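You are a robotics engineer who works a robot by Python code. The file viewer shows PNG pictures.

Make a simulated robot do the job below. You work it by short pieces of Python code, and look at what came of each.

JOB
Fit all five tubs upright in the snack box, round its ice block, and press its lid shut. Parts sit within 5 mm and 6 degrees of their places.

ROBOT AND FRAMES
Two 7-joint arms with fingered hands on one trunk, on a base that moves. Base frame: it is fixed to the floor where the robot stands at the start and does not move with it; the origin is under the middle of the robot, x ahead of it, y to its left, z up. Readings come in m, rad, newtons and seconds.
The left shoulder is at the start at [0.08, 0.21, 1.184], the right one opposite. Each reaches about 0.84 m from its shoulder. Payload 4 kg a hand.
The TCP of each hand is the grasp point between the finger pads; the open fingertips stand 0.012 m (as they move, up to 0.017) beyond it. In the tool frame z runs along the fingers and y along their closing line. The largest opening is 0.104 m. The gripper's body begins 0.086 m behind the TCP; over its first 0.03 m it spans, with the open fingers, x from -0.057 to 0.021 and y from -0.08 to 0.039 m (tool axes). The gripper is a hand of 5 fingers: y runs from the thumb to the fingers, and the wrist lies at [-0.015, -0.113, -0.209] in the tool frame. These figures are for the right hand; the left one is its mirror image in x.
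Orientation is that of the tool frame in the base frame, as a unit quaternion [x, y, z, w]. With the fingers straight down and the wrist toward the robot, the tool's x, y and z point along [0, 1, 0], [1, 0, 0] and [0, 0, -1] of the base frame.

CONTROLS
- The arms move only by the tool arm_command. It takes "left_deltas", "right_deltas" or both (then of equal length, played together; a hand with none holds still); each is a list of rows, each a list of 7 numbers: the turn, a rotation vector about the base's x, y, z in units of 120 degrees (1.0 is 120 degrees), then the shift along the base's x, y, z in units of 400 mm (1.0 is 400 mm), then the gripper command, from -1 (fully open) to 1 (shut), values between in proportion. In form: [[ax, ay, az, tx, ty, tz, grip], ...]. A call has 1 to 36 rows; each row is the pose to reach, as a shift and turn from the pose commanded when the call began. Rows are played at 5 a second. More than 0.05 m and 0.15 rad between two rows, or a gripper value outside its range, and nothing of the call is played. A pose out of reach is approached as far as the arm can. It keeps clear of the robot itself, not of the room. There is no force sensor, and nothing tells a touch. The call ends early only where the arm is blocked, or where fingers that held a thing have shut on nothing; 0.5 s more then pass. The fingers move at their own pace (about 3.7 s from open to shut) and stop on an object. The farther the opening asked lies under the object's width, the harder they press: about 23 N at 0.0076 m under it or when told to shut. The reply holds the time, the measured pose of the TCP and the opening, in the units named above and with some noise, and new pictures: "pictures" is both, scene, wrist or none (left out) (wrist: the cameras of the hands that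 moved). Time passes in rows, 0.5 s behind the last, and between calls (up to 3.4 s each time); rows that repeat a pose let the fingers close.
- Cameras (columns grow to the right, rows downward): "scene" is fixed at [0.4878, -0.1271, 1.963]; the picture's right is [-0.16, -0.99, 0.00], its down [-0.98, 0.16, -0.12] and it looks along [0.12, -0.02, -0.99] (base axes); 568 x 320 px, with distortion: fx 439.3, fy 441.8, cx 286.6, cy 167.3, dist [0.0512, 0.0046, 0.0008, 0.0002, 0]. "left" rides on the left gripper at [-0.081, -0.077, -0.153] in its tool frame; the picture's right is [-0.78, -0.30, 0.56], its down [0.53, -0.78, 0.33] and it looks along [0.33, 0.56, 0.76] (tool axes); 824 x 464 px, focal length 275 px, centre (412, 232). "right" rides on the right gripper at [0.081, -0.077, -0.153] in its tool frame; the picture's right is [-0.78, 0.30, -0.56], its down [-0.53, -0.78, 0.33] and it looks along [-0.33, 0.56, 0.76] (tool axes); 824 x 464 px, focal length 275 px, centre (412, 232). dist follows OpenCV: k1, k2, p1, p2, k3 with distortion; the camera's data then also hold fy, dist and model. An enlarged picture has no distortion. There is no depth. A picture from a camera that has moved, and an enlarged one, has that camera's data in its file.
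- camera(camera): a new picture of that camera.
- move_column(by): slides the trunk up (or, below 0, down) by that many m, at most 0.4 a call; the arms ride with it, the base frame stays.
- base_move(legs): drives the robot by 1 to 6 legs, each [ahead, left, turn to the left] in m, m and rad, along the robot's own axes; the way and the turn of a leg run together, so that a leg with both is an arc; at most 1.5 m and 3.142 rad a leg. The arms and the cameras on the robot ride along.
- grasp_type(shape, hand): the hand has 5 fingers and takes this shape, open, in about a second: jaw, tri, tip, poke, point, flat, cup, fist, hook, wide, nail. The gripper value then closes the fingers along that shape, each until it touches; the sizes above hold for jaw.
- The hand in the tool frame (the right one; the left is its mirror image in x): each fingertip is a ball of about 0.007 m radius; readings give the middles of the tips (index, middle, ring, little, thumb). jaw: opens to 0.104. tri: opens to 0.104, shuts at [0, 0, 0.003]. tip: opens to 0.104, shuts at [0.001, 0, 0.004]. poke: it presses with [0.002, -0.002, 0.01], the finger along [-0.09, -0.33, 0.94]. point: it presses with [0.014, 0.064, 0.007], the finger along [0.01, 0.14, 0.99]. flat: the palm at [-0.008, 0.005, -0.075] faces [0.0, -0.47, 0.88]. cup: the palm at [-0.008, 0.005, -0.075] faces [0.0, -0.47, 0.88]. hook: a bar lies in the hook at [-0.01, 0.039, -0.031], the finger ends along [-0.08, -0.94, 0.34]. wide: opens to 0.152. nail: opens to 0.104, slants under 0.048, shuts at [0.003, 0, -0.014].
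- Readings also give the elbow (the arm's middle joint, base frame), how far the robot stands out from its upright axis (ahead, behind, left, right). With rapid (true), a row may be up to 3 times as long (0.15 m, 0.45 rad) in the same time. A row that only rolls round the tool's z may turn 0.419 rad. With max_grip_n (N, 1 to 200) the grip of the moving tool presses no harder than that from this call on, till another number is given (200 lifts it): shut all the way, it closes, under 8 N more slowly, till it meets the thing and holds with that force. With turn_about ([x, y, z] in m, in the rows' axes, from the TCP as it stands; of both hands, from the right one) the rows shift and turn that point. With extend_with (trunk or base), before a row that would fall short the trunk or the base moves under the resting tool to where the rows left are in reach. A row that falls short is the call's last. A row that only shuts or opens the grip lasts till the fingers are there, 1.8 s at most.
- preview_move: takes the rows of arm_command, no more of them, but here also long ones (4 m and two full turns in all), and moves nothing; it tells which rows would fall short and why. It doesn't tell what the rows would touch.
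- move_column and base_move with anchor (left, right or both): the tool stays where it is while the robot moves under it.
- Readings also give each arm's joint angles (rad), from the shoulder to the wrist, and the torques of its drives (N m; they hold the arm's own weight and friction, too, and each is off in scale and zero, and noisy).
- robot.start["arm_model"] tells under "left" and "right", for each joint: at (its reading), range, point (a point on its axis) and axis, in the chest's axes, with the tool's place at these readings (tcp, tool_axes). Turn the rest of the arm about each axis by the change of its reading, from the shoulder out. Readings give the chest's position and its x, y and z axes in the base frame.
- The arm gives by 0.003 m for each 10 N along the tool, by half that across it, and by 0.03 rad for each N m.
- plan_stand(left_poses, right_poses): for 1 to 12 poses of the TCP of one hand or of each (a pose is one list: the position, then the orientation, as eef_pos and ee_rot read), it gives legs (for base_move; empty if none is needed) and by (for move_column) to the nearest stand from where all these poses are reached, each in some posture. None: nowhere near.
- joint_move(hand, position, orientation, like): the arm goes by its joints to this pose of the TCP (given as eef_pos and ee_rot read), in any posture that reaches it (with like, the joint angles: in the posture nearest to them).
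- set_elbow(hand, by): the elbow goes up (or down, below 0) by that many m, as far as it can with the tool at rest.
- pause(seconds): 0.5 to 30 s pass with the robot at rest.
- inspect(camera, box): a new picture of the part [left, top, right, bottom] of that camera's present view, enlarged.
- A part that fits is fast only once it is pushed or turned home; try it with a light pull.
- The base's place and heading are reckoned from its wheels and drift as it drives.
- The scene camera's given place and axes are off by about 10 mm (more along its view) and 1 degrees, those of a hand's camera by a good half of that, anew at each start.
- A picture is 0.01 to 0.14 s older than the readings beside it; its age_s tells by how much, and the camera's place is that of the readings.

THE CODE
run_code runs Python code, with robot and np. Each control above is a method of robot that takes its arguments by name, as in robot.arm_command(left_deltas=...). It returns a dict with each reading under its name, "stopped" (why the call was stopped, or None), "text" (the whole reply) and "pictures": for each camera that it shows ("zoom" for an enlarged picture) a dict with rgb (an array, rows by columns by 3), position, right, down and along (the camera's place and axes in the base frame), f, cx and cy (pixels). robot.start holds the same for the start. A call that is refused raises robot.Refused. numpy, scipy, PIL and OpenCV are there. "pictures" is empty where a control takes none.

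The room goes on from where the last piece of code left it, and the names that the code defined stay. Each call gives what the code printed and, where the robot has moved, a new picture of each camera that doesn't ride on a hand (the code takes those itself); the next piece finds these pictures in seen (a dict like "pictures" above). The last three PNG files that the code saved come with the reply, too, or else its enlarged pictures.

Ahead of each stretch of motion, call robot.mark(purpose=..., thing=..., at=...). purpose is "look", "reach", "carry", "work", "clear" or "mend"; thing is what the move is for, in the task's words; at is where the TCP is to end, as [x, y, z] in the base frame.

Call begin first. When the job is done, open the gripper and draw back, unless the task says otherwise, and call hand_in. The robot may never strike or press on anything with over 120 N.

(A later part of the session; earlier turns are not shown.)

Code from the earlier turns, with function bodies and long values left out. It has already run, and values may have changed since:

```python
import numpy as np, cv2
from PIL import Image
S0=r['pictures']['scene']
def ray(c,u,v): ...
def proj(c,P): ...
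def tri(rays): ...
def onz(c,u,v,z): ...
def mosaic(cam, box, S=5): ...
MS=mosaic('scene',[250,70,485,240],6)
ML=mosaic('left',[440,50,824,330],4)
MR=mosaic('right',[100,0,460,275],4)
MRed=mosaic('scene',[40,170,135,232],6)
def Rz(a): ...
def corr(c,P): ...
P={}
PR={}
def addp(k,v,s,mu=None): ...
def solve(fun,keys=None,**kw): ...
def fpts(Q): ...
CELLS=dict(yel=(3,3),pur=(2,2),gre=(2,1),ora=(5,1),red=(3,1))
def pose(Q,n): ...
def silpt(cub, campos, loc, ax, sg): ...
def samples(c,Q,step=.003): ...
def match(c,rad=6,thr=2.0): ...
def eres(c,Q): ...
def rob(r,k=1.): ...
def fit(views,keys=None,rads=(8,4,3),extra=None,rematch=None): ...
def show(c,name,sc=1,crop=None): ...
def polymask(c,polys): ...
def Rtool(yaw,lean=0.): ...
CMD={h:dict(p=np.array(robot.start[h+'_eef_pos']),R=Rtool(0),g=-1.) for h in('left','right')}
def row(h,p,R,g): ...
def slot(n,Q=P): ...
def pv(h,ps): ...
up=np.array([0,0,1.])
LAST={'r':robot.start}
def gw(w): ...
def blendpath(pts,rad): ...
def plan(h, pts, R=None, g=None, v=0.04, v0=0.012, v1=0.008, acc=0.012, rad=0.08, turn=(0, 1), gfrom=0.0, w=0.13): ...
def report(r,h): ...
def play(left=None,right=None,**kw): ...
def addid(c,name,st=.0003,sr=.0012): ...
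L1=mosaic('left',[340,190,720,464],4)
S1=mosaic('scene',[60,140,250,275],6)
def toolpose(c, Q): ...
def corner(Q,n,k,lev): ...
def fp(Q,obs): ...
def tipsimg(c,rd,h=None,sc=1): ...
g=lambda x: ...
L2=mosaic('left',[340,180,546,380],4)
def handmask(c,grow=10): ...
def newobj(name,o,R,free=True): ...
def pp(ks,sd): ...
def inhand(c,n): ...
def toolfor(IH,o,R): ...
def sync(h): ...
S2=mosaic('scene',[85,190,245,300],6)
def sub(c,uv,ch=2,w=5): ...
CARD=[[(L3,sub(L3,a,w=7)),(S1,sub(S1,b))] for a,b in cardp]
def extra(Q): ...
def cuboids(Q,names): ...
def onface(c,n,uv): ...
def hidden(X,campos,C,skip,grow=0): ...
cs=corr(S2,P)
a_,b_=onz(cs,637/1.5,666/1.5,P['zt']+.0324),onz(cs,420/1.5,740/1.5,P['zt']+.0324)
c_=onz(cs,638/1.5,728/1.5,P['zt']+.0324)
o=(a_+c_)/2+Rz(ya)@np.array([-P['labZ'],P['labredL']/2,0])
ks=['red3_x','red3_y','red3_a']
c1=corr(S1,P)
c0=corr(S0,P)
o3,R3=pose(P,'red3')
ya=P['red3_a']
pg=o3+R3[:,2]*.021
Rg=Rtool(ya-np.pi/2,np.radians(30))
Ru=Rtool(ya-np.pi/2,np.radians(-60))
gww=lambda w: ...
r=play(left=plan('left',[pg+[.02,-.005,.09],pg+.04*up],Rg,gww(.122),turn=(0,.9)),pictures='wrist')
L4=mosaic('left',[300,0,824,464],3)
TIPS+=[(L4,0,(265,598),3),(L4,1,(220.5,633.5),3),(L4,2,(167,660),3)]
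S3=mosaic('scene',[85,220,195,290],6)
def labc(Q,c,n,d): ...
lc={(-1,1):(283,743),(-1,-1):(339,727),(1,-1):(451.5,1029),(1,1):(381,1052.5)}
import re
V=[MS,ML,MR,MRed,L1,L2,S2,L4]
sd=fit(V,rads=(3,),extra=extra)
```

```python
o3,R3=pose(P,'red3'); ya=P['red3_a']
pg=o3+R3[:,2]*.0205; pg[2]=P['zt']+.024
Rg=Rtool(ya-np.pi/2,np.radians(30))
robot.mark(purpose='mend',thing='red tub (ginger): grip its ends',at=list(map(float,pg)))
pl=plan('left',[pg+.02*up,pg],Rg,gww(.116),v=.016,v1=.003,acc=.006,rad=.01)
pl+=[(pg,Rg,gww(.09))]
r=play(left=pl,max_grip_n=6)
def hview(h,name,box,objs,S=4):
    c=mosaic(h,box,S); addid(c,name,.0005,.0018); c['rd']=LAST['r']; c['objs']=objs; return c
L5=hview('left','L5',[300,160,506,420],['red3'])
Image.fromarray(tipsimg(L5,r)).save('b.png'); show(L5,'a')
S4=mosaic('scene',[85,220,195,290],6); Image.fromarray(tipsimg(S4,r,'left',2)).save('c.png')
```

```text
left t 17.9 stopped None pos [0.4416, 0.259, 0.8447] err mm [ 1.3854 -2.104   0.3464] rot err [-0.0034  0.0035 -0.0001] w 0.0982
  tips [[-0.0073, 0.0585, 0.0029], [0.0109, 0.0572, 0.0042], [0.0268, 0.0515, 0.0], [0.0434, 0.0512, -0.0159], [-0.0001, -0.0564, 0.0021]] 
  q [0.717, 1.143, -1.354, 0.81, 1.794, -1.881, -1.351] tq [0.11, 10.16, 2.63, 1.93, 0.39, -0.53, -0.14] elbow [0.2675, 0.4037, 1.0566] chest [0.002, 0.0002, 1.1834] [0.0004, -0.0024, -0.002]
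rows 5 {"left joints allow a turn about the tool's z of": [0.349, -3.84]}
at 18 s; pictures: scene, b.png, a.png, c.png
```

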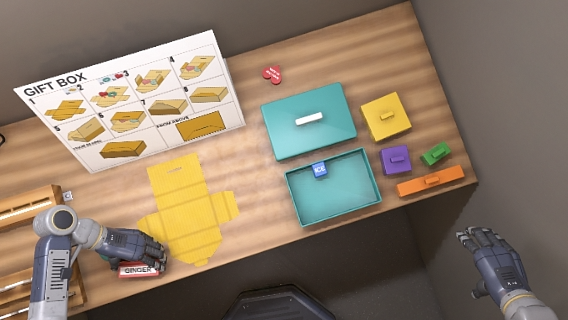

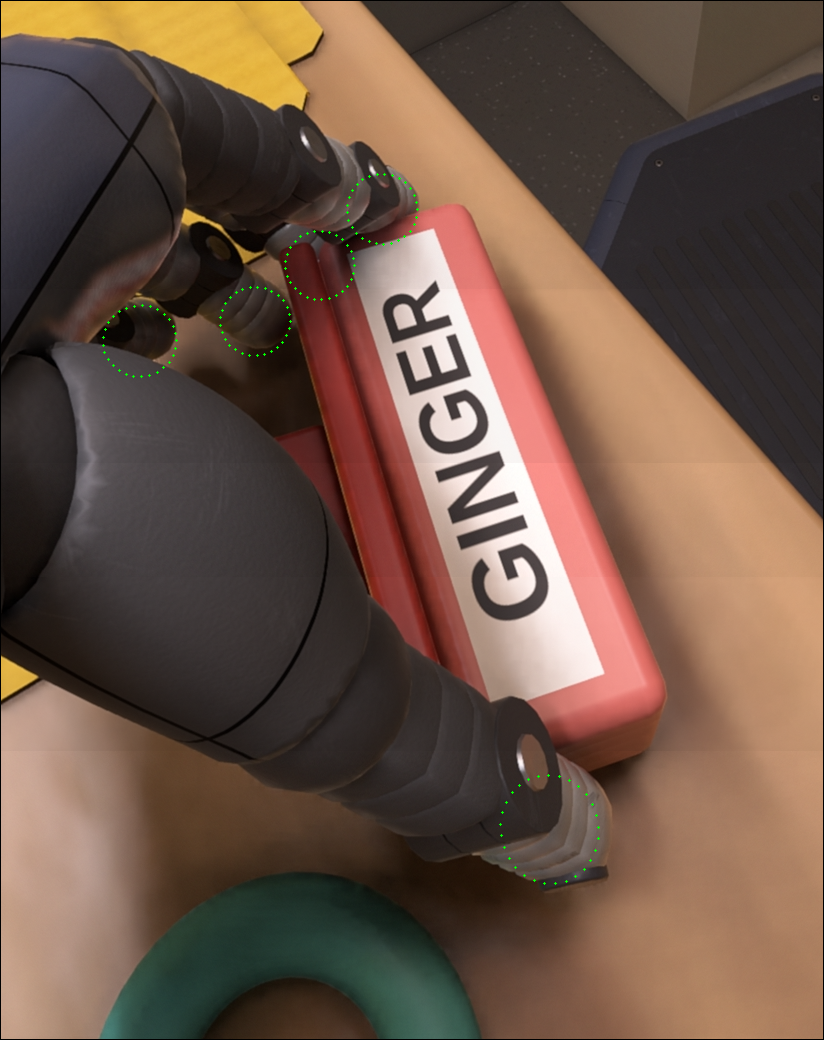

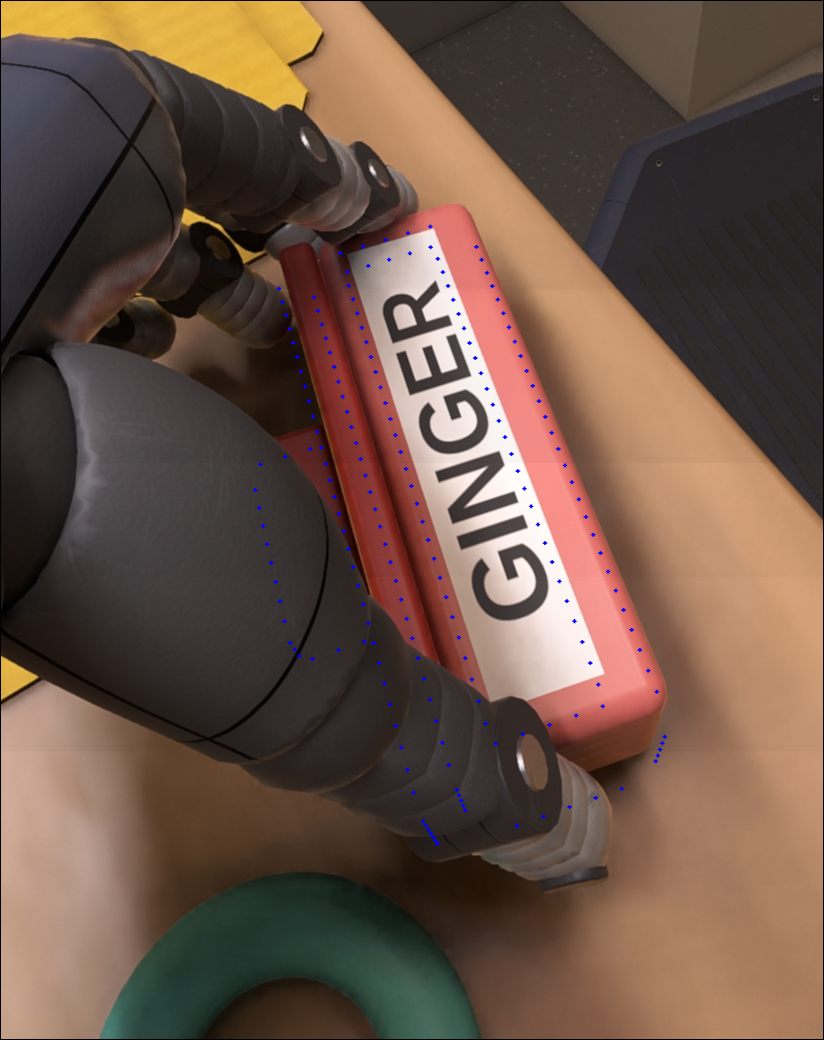

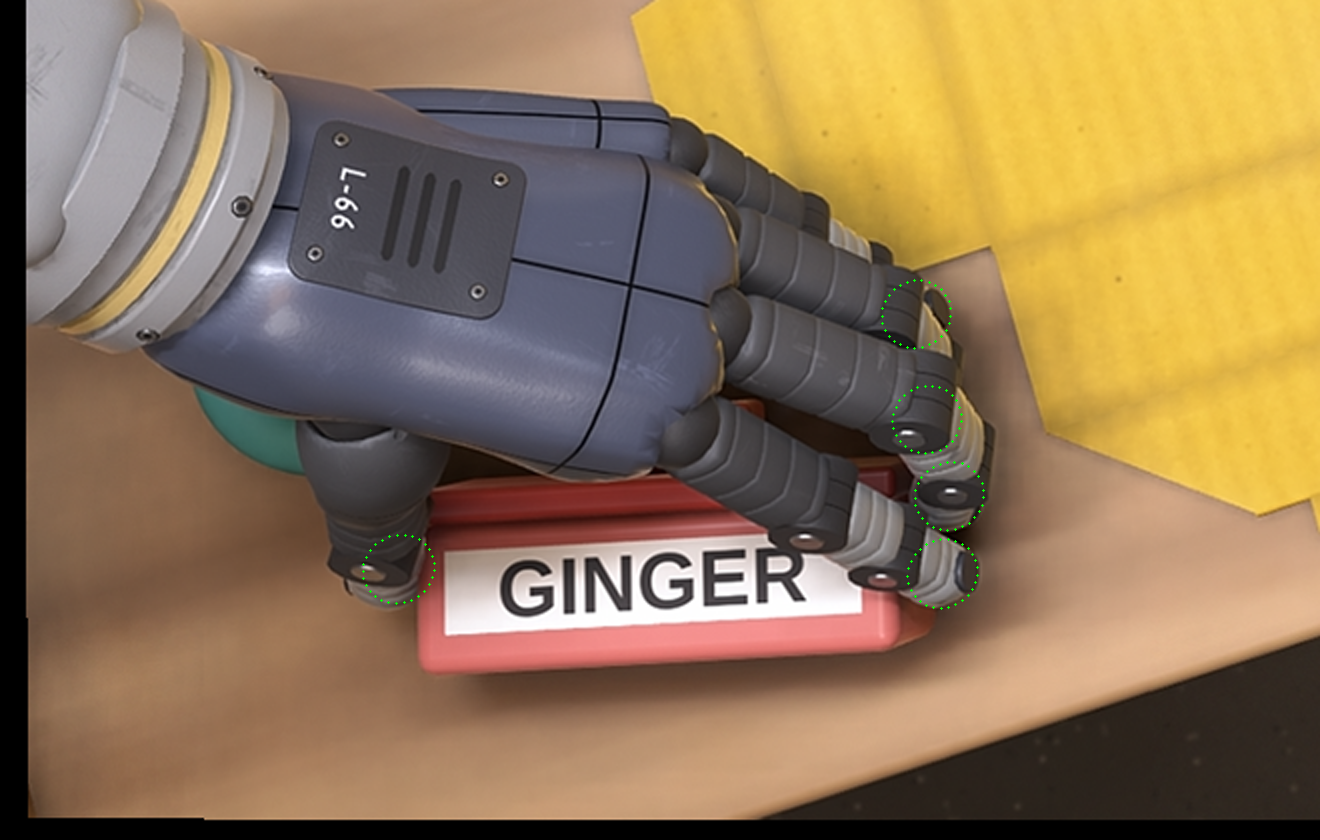

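```python
pu=pg.copy(); pu[2]=P['zt']+.0215+.008
robot.mark(purpose='mend',thing='red tub (ginger): stand it upright',at=list(map(float,pu-.008*up)))
pl=[]
zs=[.003,.009,.015,.019,.021,.022,.022,.022,.022,.022,.022,.021,.020,.018,.015,.011,.0075,.0055]
ls=np.r_[30,29,26,21,14.5,7.5,.5,-6.5,-13.5,-20.5,-27.5,-34.5,-41.5,-48,-53.5,-57.5,-59.5,-60]
for z,l in zip(zs,ls): pl.append((pg+z*up,Rtool(ya-np.pi/2,np.radians(l)),CMD['left']['g']))
pvw=robot.preview_move(left_deltas=[row('left',*q) for q in pl]); print(pvw['text'][:300])
if 'every row is in reach' in pvw:
    r=play(left=pl)
    L6=hview('left','L6',[300,160,506,420],[])
    S5=mosaic('scene',[85,220,195,290],6)
    Image.fromarray(tipsimg(L6,r)).save('b.png'); Image.fromarray(tipsimg(S5,r,'left',2)).save('c.png')
```

```text
every row is in reach
left fingertips at the last pose, as now bent (base frame): [[0.434, 0.202, 0.842], [0.443, 0.202, 0.857], [0.449, 0.207, 0.873], [0.443, 0.208, 0.895], [0.447, 0.316, 0.849]]
left t 22.1 stopped None pos [0.442, 0.2599, 0.8513] err mm [ 1.7854 -1.204   1.4464] rot err [ 0.001   0.0051 -0.0029] w 0.0989
  tips [[-0.0073, 0.0585, 0.0029], [0.0109, 0.0572, 0.0042], [0.0268, 0.0515, 0.0], [0.0424, 0.051, -0.0155], [-0.0001, -0.0564, 0.0021]] 
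  q [1.88, -0.005, -1.136, 1.794, 1.162, -1.649, -2.599] tq [-0.32, 0.77, -0.35, 5.54, 1.39, 0.25, 0.1] elbow [0.0695, 0.1934, 0.8841] chest [0.0009, -0.0014, 1.1833] [0.0004, -0.0024, -0.002]
rows 18 {"left joints allow a turn about the tool's z of": [3.316, -3.142]}
at 22 s; pictures: scene, b.png, c.png
```

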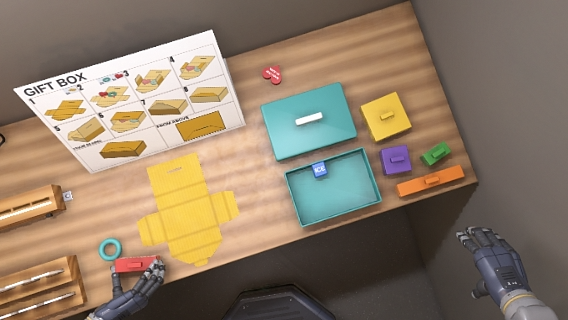

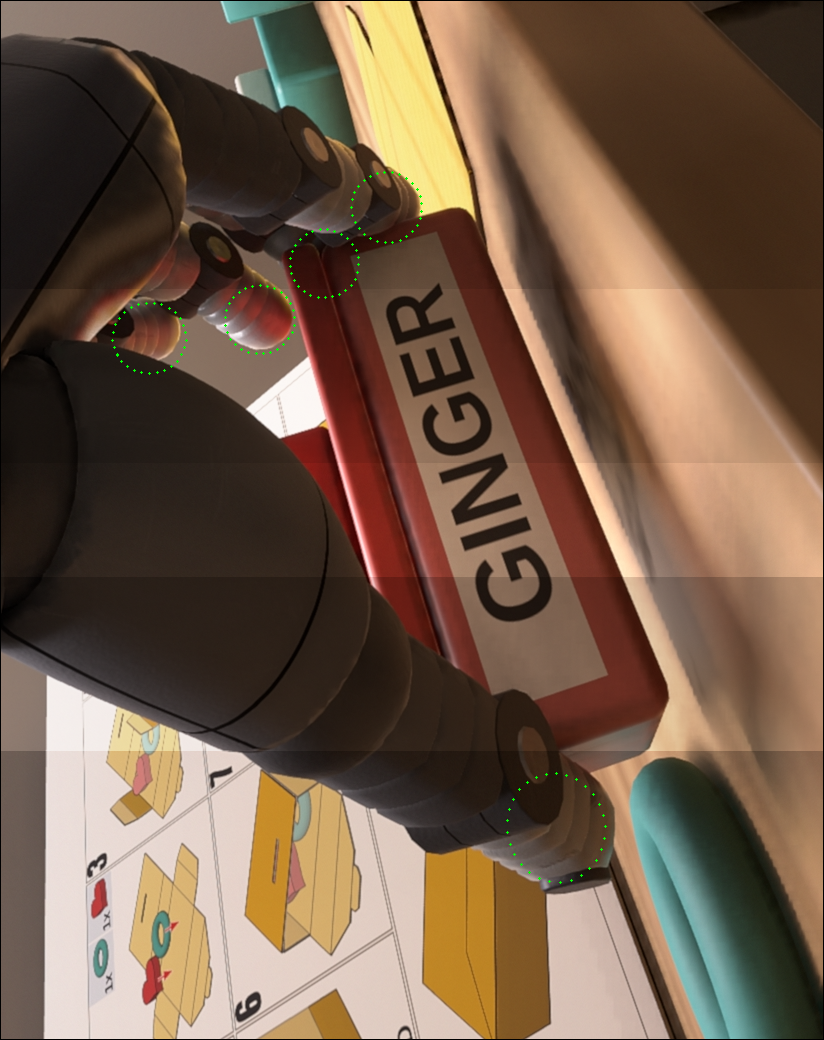

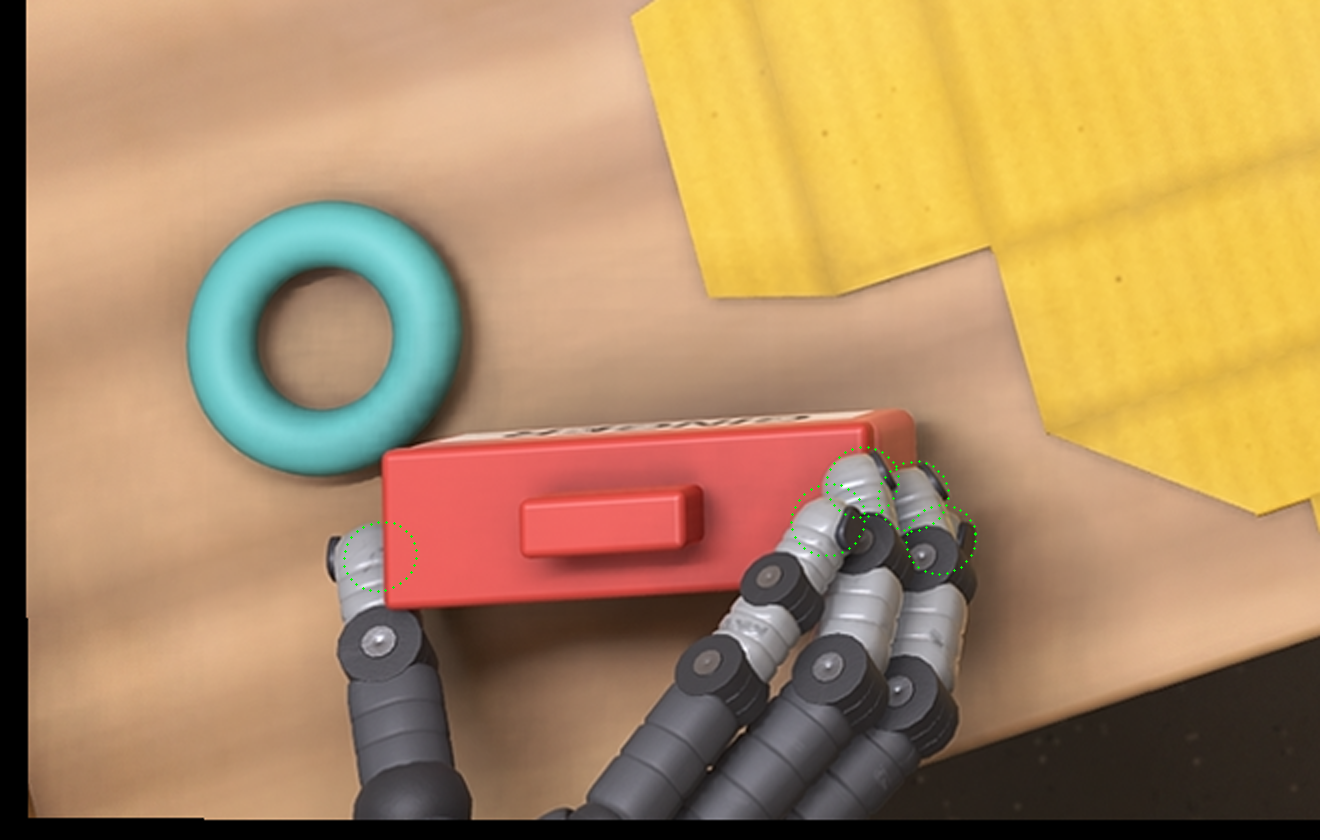

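```python
ks=newobj('red4',np.array([.447,.258,P['zt']+.008]),Rz(-.1))
L6['objs']=['red4'];S5['objs']=['red4']
polymask(L6,[[(0,330),(200,370),(300,440),(340,530),(385,600),(430,640),(490,680),(545,690),(570,745),(620,780),(620,900),(0,900)],[(0,0),(425,150),(425,212),(330,235),(280,245),(305,320),(270,360),(0,360)]])
polymask(S5,[np.array([(815,450),(900,440),(990,500),(990,840),(600,840),(680,620),(740,560)])/2,np.array([(320,520),(380,515),(380,612),(445,615),(470,840),(320,840)])/2])
lc={(-1,1):(351,256),(-1,-1):(437,232),(1,-1):(608,675)}
o1=[(S5,'red4',1,dict(FL=(383/2,451/2),FR=(870/2,423/2),NL=(385/2,610/2)))]
s,sd=solve(lambda Q:np.r_[labc(Q,L6,'red4',lc),fp(Q,o1)],ks); pp(ks,sd); print(s.fun)
sd=fit([L6,S5],ks+['L6_%s%d'%(a,i) for a in 'tr' for i in range(3)],rads=(4,2.5)); pp(list(sd),sd)
print(inhand(L6,'red4'))
show(L6,'a');show(S5,'b',2)
S6=mosaic('scene',[10,30,250,180],6); Image.fromarray(S6['rgb']).save('c.png')
```

```text
{'red4_x': (0.4508, 0.0007), 'red4_y': (0.2574, 0.0003), 'red4_a': (-0.0855, 0.0057), 'red4_z': (0.0083, 0.0003), 'red4_rx': (0.0012, 0.0025), 'red4_ry': (-0.018, 0.0211)}
[-0.8329  0.5287  0.5613 -0.255   0.2055  0.5506  1.3544  0.7417  1.0965 -0.3925  1.8362  0.734   0.3781 -0.0635  0.1448  0.0535  0.0233 -0.3604]
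fit [(111, 0.21), (79, 0.67)]
{'red4_x': (0.4506, 0.0003), 'red4_y': (0.2581, 0.0004), 'red4_a': (-0.0906, 0.0041), 'red4_z': (0.0083, 0.0006), 'red4_rx': (-0.0014, 0.0025), 'red4_ry': (-0.0066, 0.008), 'L6_t0': (-0.0001, 0.0005), 'L6_t1': (0.0004, 0.0003), 'L6_t2': (-0.0008, 0.0004), 'L6_r0': (-0.001, 0.0015), 'L6_r1': (-0.0, 0.0018), 'L6_r2': (-0.0002, 0.0018)}
(array([-0.0152,  0.0019,  0.0194]), array([[ 0.5099, -0.0062,  0.8602],
       [-0.0097, -1.    , -0.0015],
       [ 0.8602, -0.0076, -0.51  ]]))
at 22 s; pictures: a.png, b.png, c.png
```

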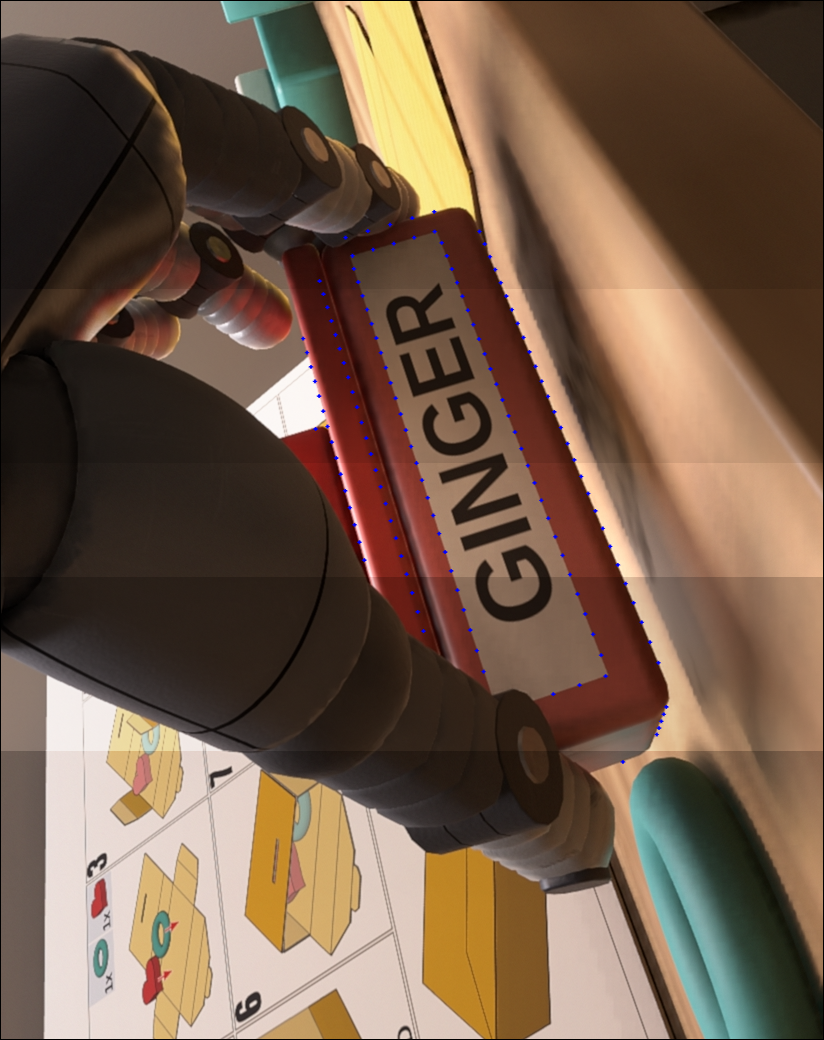

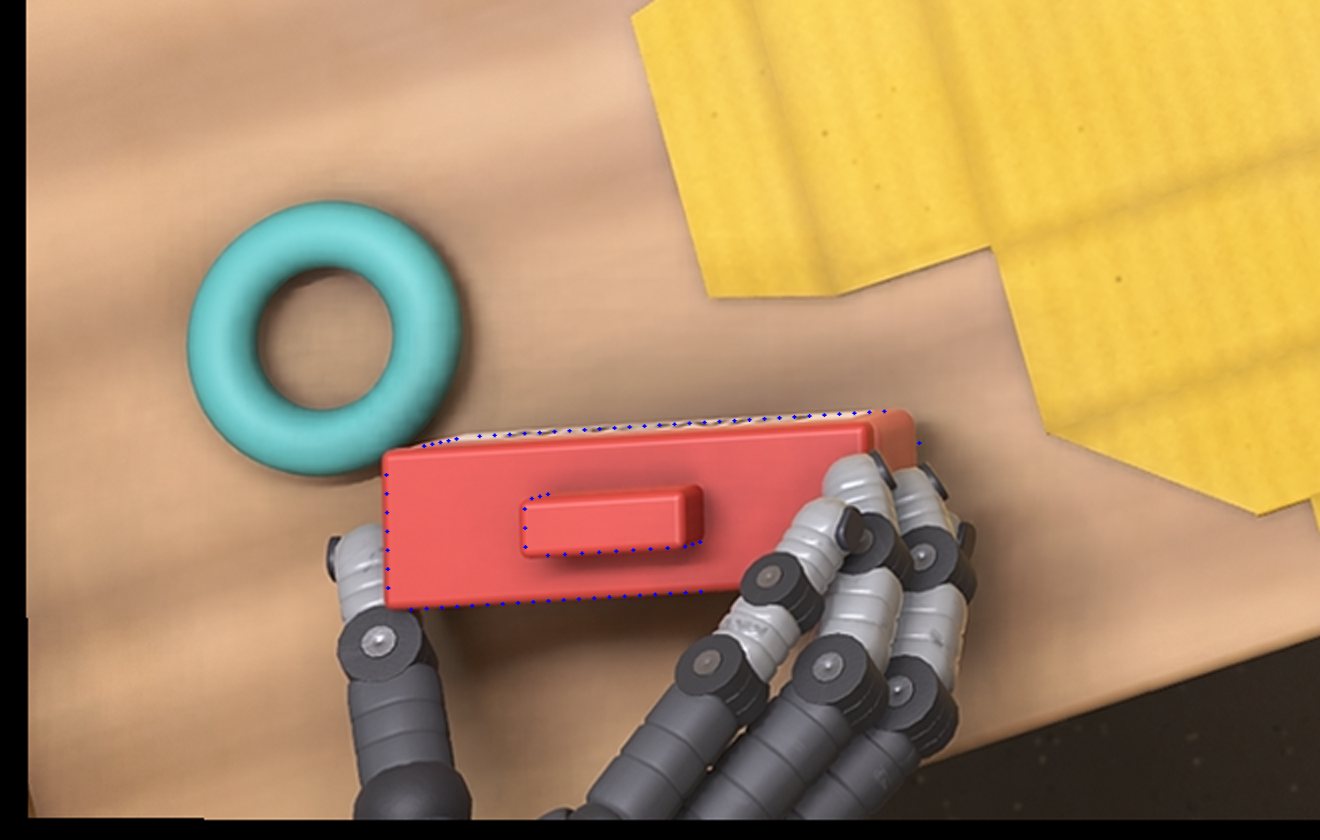

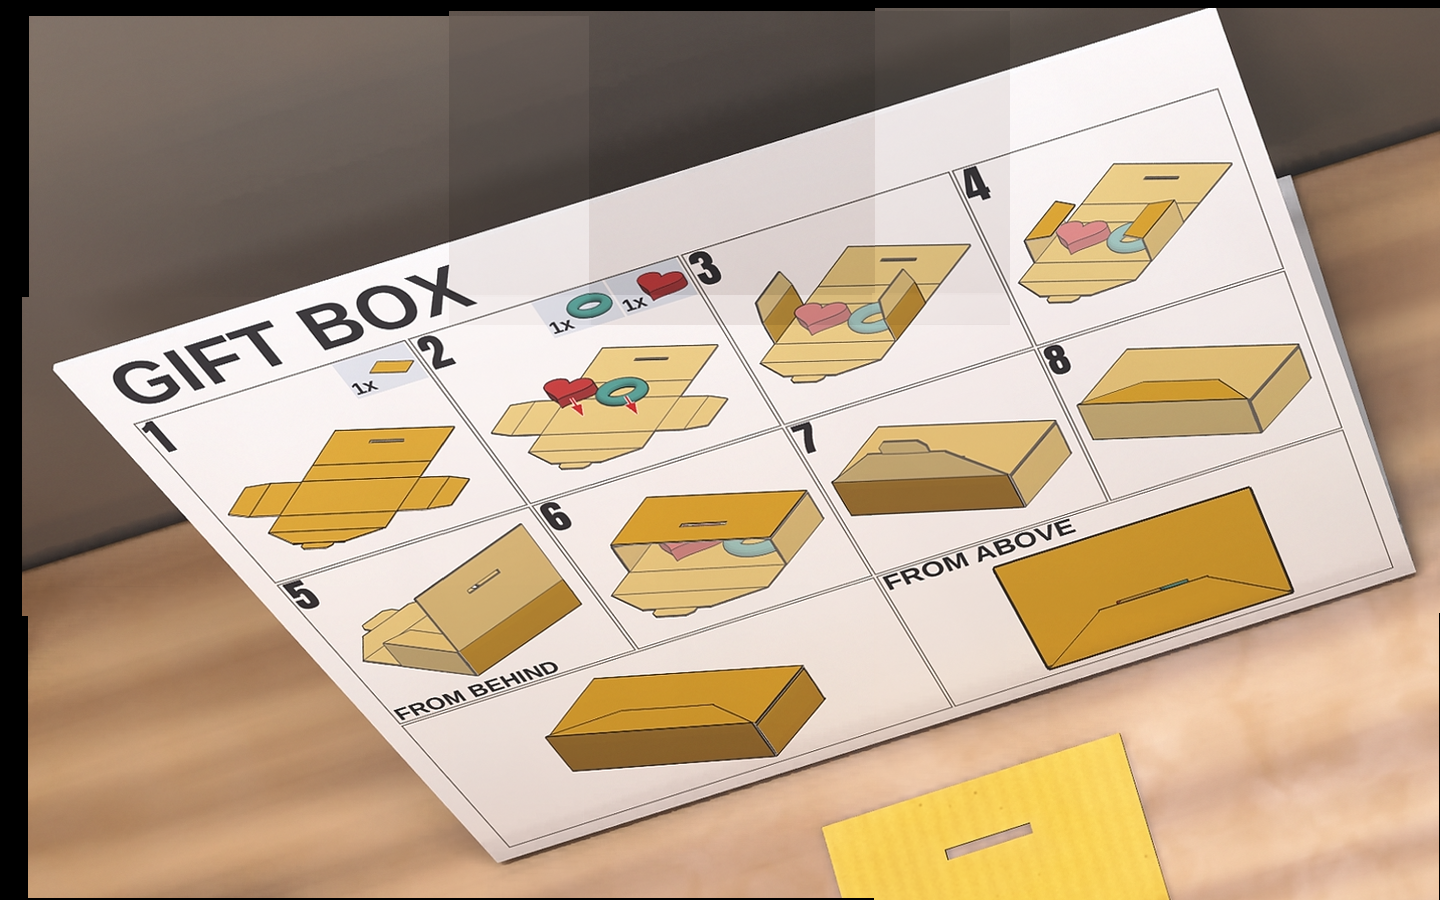

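```python
c=CMD['left']; p0=c['p'].copy(); R0_=c['R']; g0=c['g']
d=np.array([-.003,-.005,-.009])
robot.mark(purpose='mend',thing='red tub (ginger): set it down upright',at=list(map(float,p0+d)))
pl=[(p0+d*np.array([a,a,b]),R0_,g0) for a,b in((.5,.35),(1,.7),(1,.92),(1,1))]+[(p0+d,R0_,gww(.122))]
r=play(left=pl)
L7=hview('left','L7',[300,60,520,464],['red5'])
S7=mosaic('scene',[85,220,195,290],6); S7['objs']=['red5']
addp('red5_x',.4476,1);addp('red5_y',.2535,1);addp('red5_a',-.09,1)
show(L7,'a');show(S7,'b',2)
```

```text
left t 24.4 stopped None pos [0.4378, 0.2547, 0.8404] err mm [ 0.5854 -1.404  -0.4536] rot err [ 0.001   0.0051 -0.0029] w 0.1223
  tips [[-0.0058, 0.0677, -0.0029], [0.0124, 0.0682, -0.0008], [0.0272, 0.0684, -0.0061], [0.0424, 0.0653, -0.0258], [0.0, -0.0687, -0.0027]] 
  q [1.717, -0.054, -0.948, 1.787, 1.124, -1.665, -2.644] tq [-0.1, 0.71, -0.33, 5.28, 1.21, 0.07, 0.06] elbow [0.0683, 0.183, 0.883] chest [0.0009, -0.0015, 1.1831] [0.0004, -0.0024, -0.002]
rows 5 {"left joints allow a turn about the tool's z of": [3.316, -3.142]}
at 24 s; pictures: scene, a.png, b.png
```

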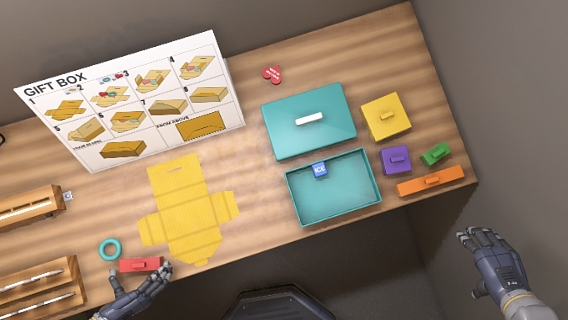

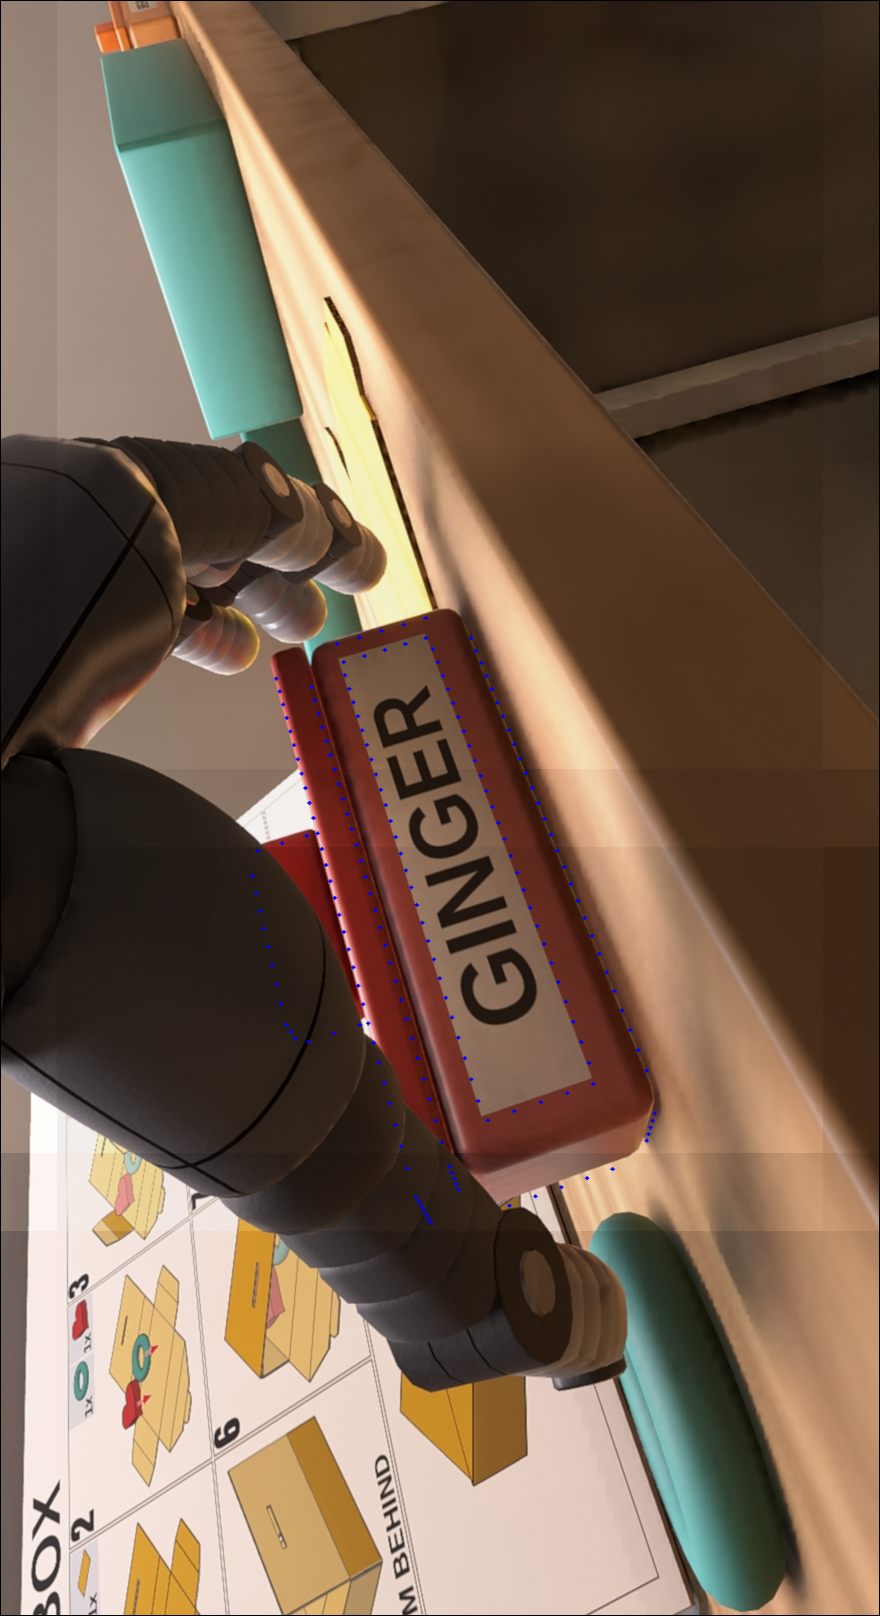

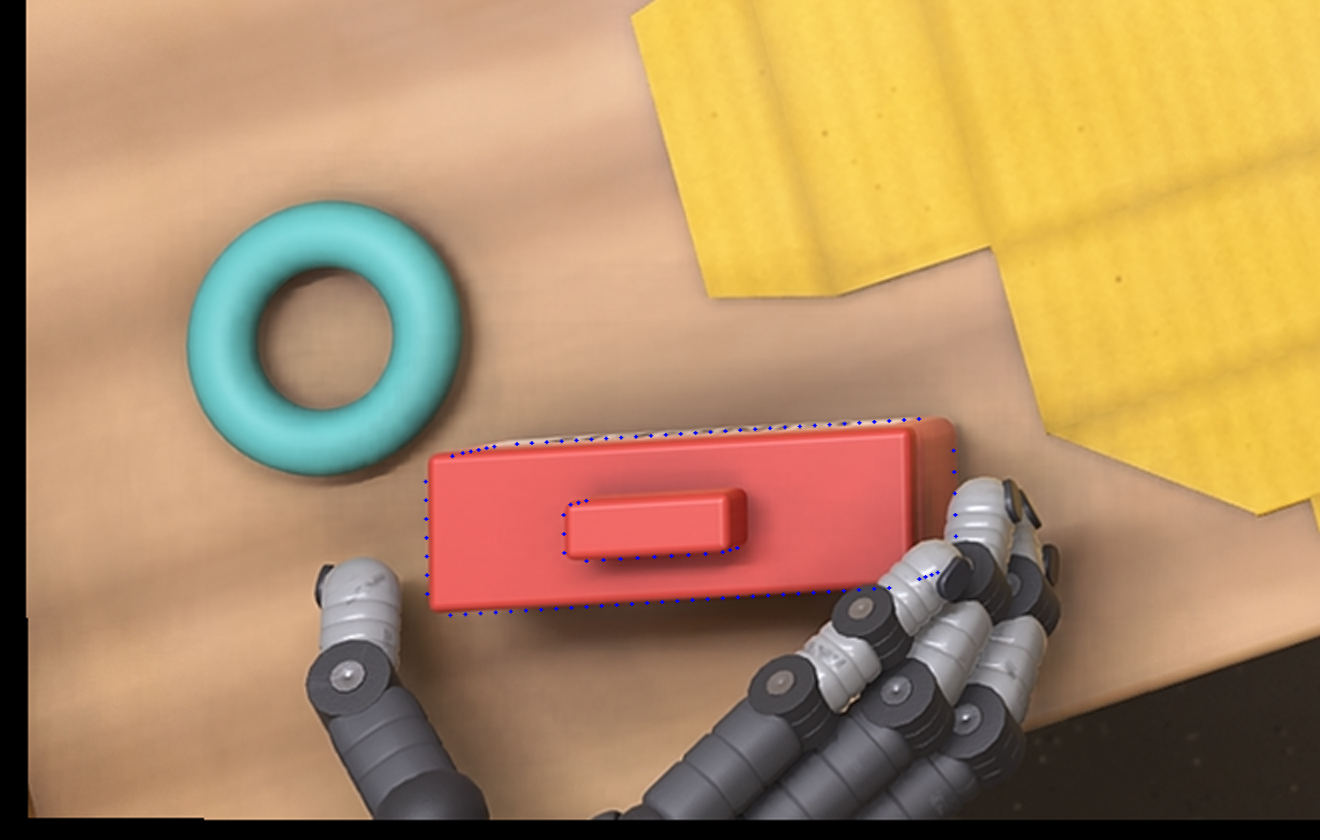

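```python
polymask(L7,[[(0,740),(100,740),(220,795),(300,880),(335,960),(372,1030),(410,1100),(450,1140),(480,1185),(540,1200),(630,1260),(630,1400),(0,1400)],[(0,425),(210,430),(290,440),(390,540),(390,600),(320,630),(260,675),(0,700)]])
polymask(S7,[np.array([(940,470),(1040,470),(1070,620),(1020,840),(700,840),(820,590),(880,560),(940,530)])/2])
lc={(-1,1):(337,658),(-1,-1):(423,633),(1,-1):(592,1077),(1,1):(482,1116)}
ks=['red5_x','red5_y','red5_a']
s,sd=solve(lambda Q:labc(Q,L7,'red5',lc),ks+['L7_%s%d'%(a,i) for a in 'tr' for i in range(3)]); pp(list(sd),sd)
L7['objs']=['red5','box']; addp('cap',.007,.001)
V=[MS,ML,MR,MRed,L1,L2,S2,L4,L7,S7]
sd=fit(V,rads=(4,2.5),extra=extra)
pp([k for k in P if not re.match(r'[LR]\d+_|lab|red4',k)],sd); print(inhand(L2,'red2')); pp([k for k in P if k[:2]=='L7'],sd)
show(L7,'a',1.2,(50,0,750,1300));show(S7,'b',2)
```

```text
{'red5_x': (0.4477, 0.0012), 'red5_y': (0.2522, 0.001), 'red5_a': (-0.1031, 0.0147), 'L7_t0': (0.0001, 0.0003), 'L7_t1': (-0.0, 0.0005), 'L7_t2': (0.0, 0.0005), 'L7_r0': (0.0003, 0.0018), 'L7_r1': (0.0016, 0.0015), 'L7_r2': (0.0019, 0.0015)}
fit [(1347, 0.15), (1110, 0.17), (1083, 0.12), (168, 0.11), (124, 0.08), (120, 0.04), (83, 0.07), (136, 0.12), (334, 0.23), (88, 0.3)]
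{'scene_t0': (0.001, 0.0015), 'scene_r0': (0.0067, 0.0016), 'scene_t1': (-0.0026, 0.0018), 'scene_r1': (-0.0089, 0.0012), 'scene_t2': (-0.002, 0.0015), 'scene_r2': (-0.0068, 0.0014), 'left_t0': (-0.0002, 0.0004), 'left_r0': (-0.0015, 0.0016), 'left_t1': (0.0029, 0.0004), 'left_r1': (0.0061, 0.0012), 'left_t2': (-0.0016, 0.0006), 'left_r2': (-0.0067, 0.0013), 'right_t0': (-0.0029, 0.0011), 'right_r0': (-0.0028, 0.002), 'right_t1': (0.0017, 0.001), 'right_r1': (0.0041, 0.0019), 'right_t2': (-0.0036, 0.001), 'right_r2': (-0.0063, 0.002), 'zt': (0.8205, 0.0005), 'box_x': (0.5635, 0.0008), 'box_y': (-0.2473, 0.0008), 'box_a': (0.1594, 0.0015), 'box_L': (0.2122, 0.0003), 'box_W': (0.1444, 0.0002), 'lid_x': (0.7407, 0.0008), 'lid_y': (-0.2154, 0.0008), 'lid_a': (0.1437, 0.0016), 'lid_L': (0.2194, 0.0004), 'lid_W': (0.1521, 0.0004), 'yel_x': (0.7209, 0.0011), 'yel_y': (-0.413, 0.001), 'yel_a': (0.242, 0.002), 'pur_x': (0.6069, 0.001), 'pur_y': (-0.4192, 0.001), 'pur_a': (0.034, 0.0026), 'gre_x': (0.6072, 0.0011), 'gre_y': (-0.5227, 0.0012), 'gre_a': (0.4388, 0.003), 'ora_x': (0.5422, 0.0011), 'ora_y': (-0.4934, 0.0011), 'ora_a': (0.1595, 0.0015), 'red_x': (0.6244, 0.0004), 'red_y': (0.3662, 0.0004), 'red_a': (0.9442, 0.0022), 'box_H': (0.05, 0.0002), 'lid_H': (0.0358, 0.0004), 'tub_H': (0.0379, 0.0001), 'u': (0.034, 0.0001), 'gap': (0.0019, 0.0001), 'ins': (-0.0001, 0.0001), 'cap': (0.007, 0.001), 'hL': (0.0335, 0.0003), 'hW': (0.0115, 0.0002), 'hH': (0.0136, 0.0002), 'r_cap': (0.0018, 0.0002), 'r_body': (0.004, 0.0003), 'r_h': (0.0016, 0.0004), 'wall': (0.0036, 0.0001), 'floor': (0.0174, 0.0007), 'r_box': (0.002, 0.0002), 'r_lid': (0.0038, 0.0007), 'lhL': (0.0693, 0.0004), 'lhW': (0.0156, 0.0005), 'lhH': (0.024, 0.0005), 'r_lh': (0.0033, 0.0008), 'ice_W': (0.0332, 0.0003), 'ice_H':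 (0.0489, 0.0004), 'r_ice': (0.0028, 0.0007), 'ice_dx': (0.0004, 0.0002), 'ice_dy': (-0.0, 0.0001), 'red2_x': (0.6221, 0.0004), 'red2_y': (0.3669, 0.0005), 'red2_a': (0.8796, 0.0032), 'red2_z': (0.0016, 0.0007), 'red2_rx': (0.011, 0.0056), 'red2_ry': (0.0315, 0.0053), 'card': (0.0008, 0.0004), 'bodyH': (0.0323, 0.0019), 'red3_x': (0.4197, 0.0004), 'red3_y': (0.263, 0.0004), 'red3_a': (-0.0988, 0.003), 'red3_z': (0.0161, 0.0001), 'red3_rx': (0.0, 0.0001), 'red3_ry': (1.5708, 0.0001), 'red5_x': (0.4478, 0.0003), 'red5_y': (0.2529, 0.0003), 'red5_a': (-0.0955, 0.0033)}
(array([0.0004, 0.0003, 0.0504]), array([[-0.0658,  0.9978, -0.0123],
       [ 0.9974,  0.0662,  0.0281],
       [ 0.0289, -0.0104, -0.9995]]))
{'L7_t0': (0.0002, 0.0004), 'L7_r0': (-0.0004, 0.0011), 'L7_t1': (0.0002, 0.0004), 'L7_r1': (-0.0, 0.0014), 'L7_t2': (0.0001, 0.0004), 'L7_r2': (0.0013, 0.0013)}
at 24 s; pictures: a.png, b.png
```

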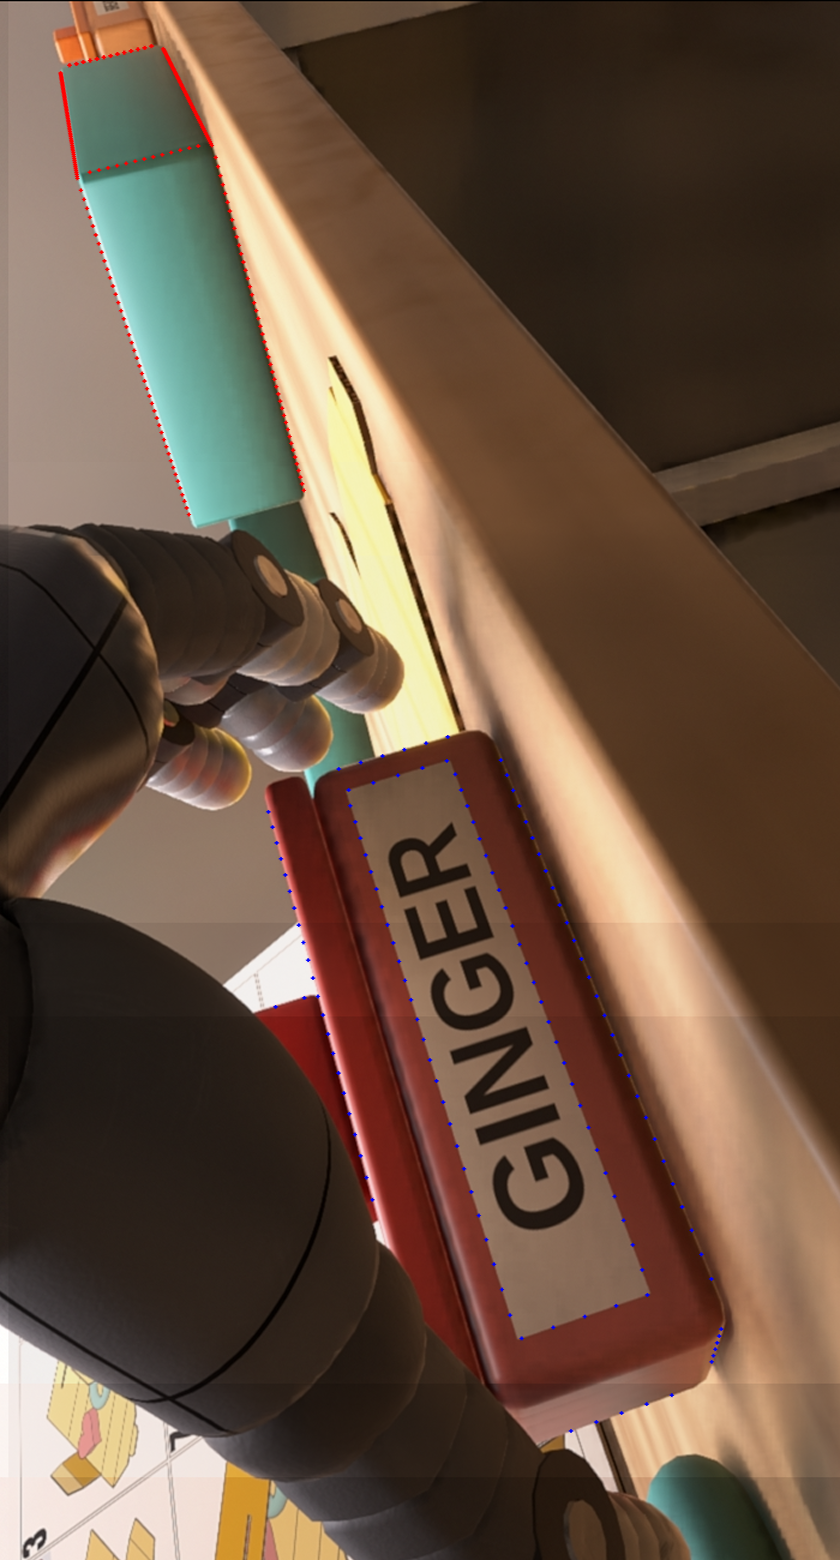

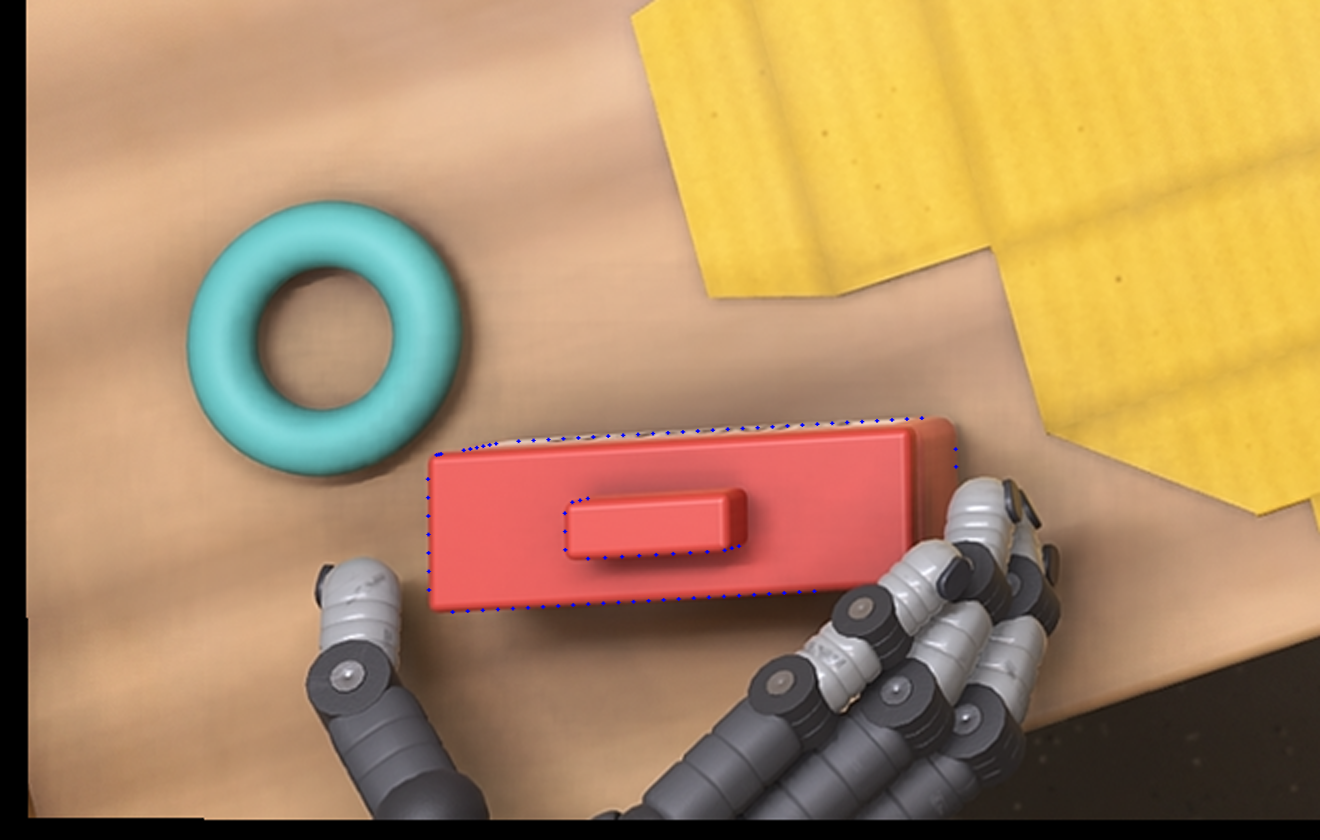

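```python
GZ=.0105
pr=np.array([P['red5_x'],P['red5_y'],P['zt']+P['tub_H']+GZ]); Rr=Rtool(P['red5_a'])
robot.mark(purpose='mend',thing='red tub (ginger): grip its bar anew',at=list(map(float,pr)))
c=CMD['left']; p0=c['p'].copy()
r=play(left=plan('left',[p0+[-.004,0,.04],p0+[0,0,.08]],Rtool(ya-np.pi/2,np.radians(-45)),None,v=.025,v0=.006,v1=.012,turn=(.4,1),rad=.03))
r=robot.grasp_type(shape='tri',hand='left'); LAST['r']=r; CMD['left']['g']=-1.
pl=plan('left',[pr+.028*up],Rr,gw(.026),turn=(0,.9))
pvw=robot.preview_move(left_deltas=[row('left',*q) for q in pl]); print(pvw['text'][:200])
if 'every row is in reach' in pvw:
    r=play(left=pl)
    L8=hview('left','L8',[340,180,546,400],['red5']); show(L8,'a',1.4)
```

```text
left t 25.8 stopped None pos [0.4363, 0.2545, 0.9222] err mm [-0.9146 -1.604   1.3464] rot err [-0.0023  0.0052 -0.0001] w 0.1221
  tips [[-0.0058, 0.0677, -0.0029], [0.0124, 0.0682, -0.0008], [0.0272, 0.0684, -0.0061], [0.0426, 0.0659, -0.0254], [0.0, -0.0687, -0.0027]] 
  q [1.424, 0.386, -0.934, 1.946, 1.265, -1.655, -1.939] tq [0.37, 3.43, 1.53, 4.5, 0.98, 0.45, -0.04] elbow [0.079, 0.315, 0.901] chest [0.0012, -0.0009, 1.183] [0.0004, -0.0024, -0.002]
rows 5 {"left joints allow a turn about the tool's z of": [3.665, -2.618]}
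every row is in reach
left fingertips at the last pose, as now bent (base frame): [[0.505, 0.237, 0.894], [0.507, 0.254, 0.893], [0.443, 0.277, 0.949], [0.443, 0.288, 0.958], [0.388, 0.257, 0.896]]
left t 30.5 stopped None pos [0.448, 0.2506, 0.8979] err mm [ 0.2321 -2.3011  1.0015] rot err [ 0.0043  0.0012 -0.0007] w 0.0246
  tips [[-0.008, 0.0201, 0.0036], [0.0088, 0.0197, 0.0042], [0.0246, -0.0063, -0.0562], [0.0365, -0.0086, -0.0618], [0.0006, -0.0202, 0.0029]] 
  q [1.025, 0.377, -0.892, 2.065, 0.387, -1.623, -0.009] tq [0.11, 4.3, 1.28, 4.58, -0.1, 0.63, 0.03] elbow [0.1185, 0.3022, 0.8966] chest [0.0011, -0.0008, 1.1833] [0.0004, -0.0024, -0.002]
rows 14 {"left joints allow a turn about the tool's z of": [3.491, -1.047]}
at 30 s; pictures: scene, a.png
```

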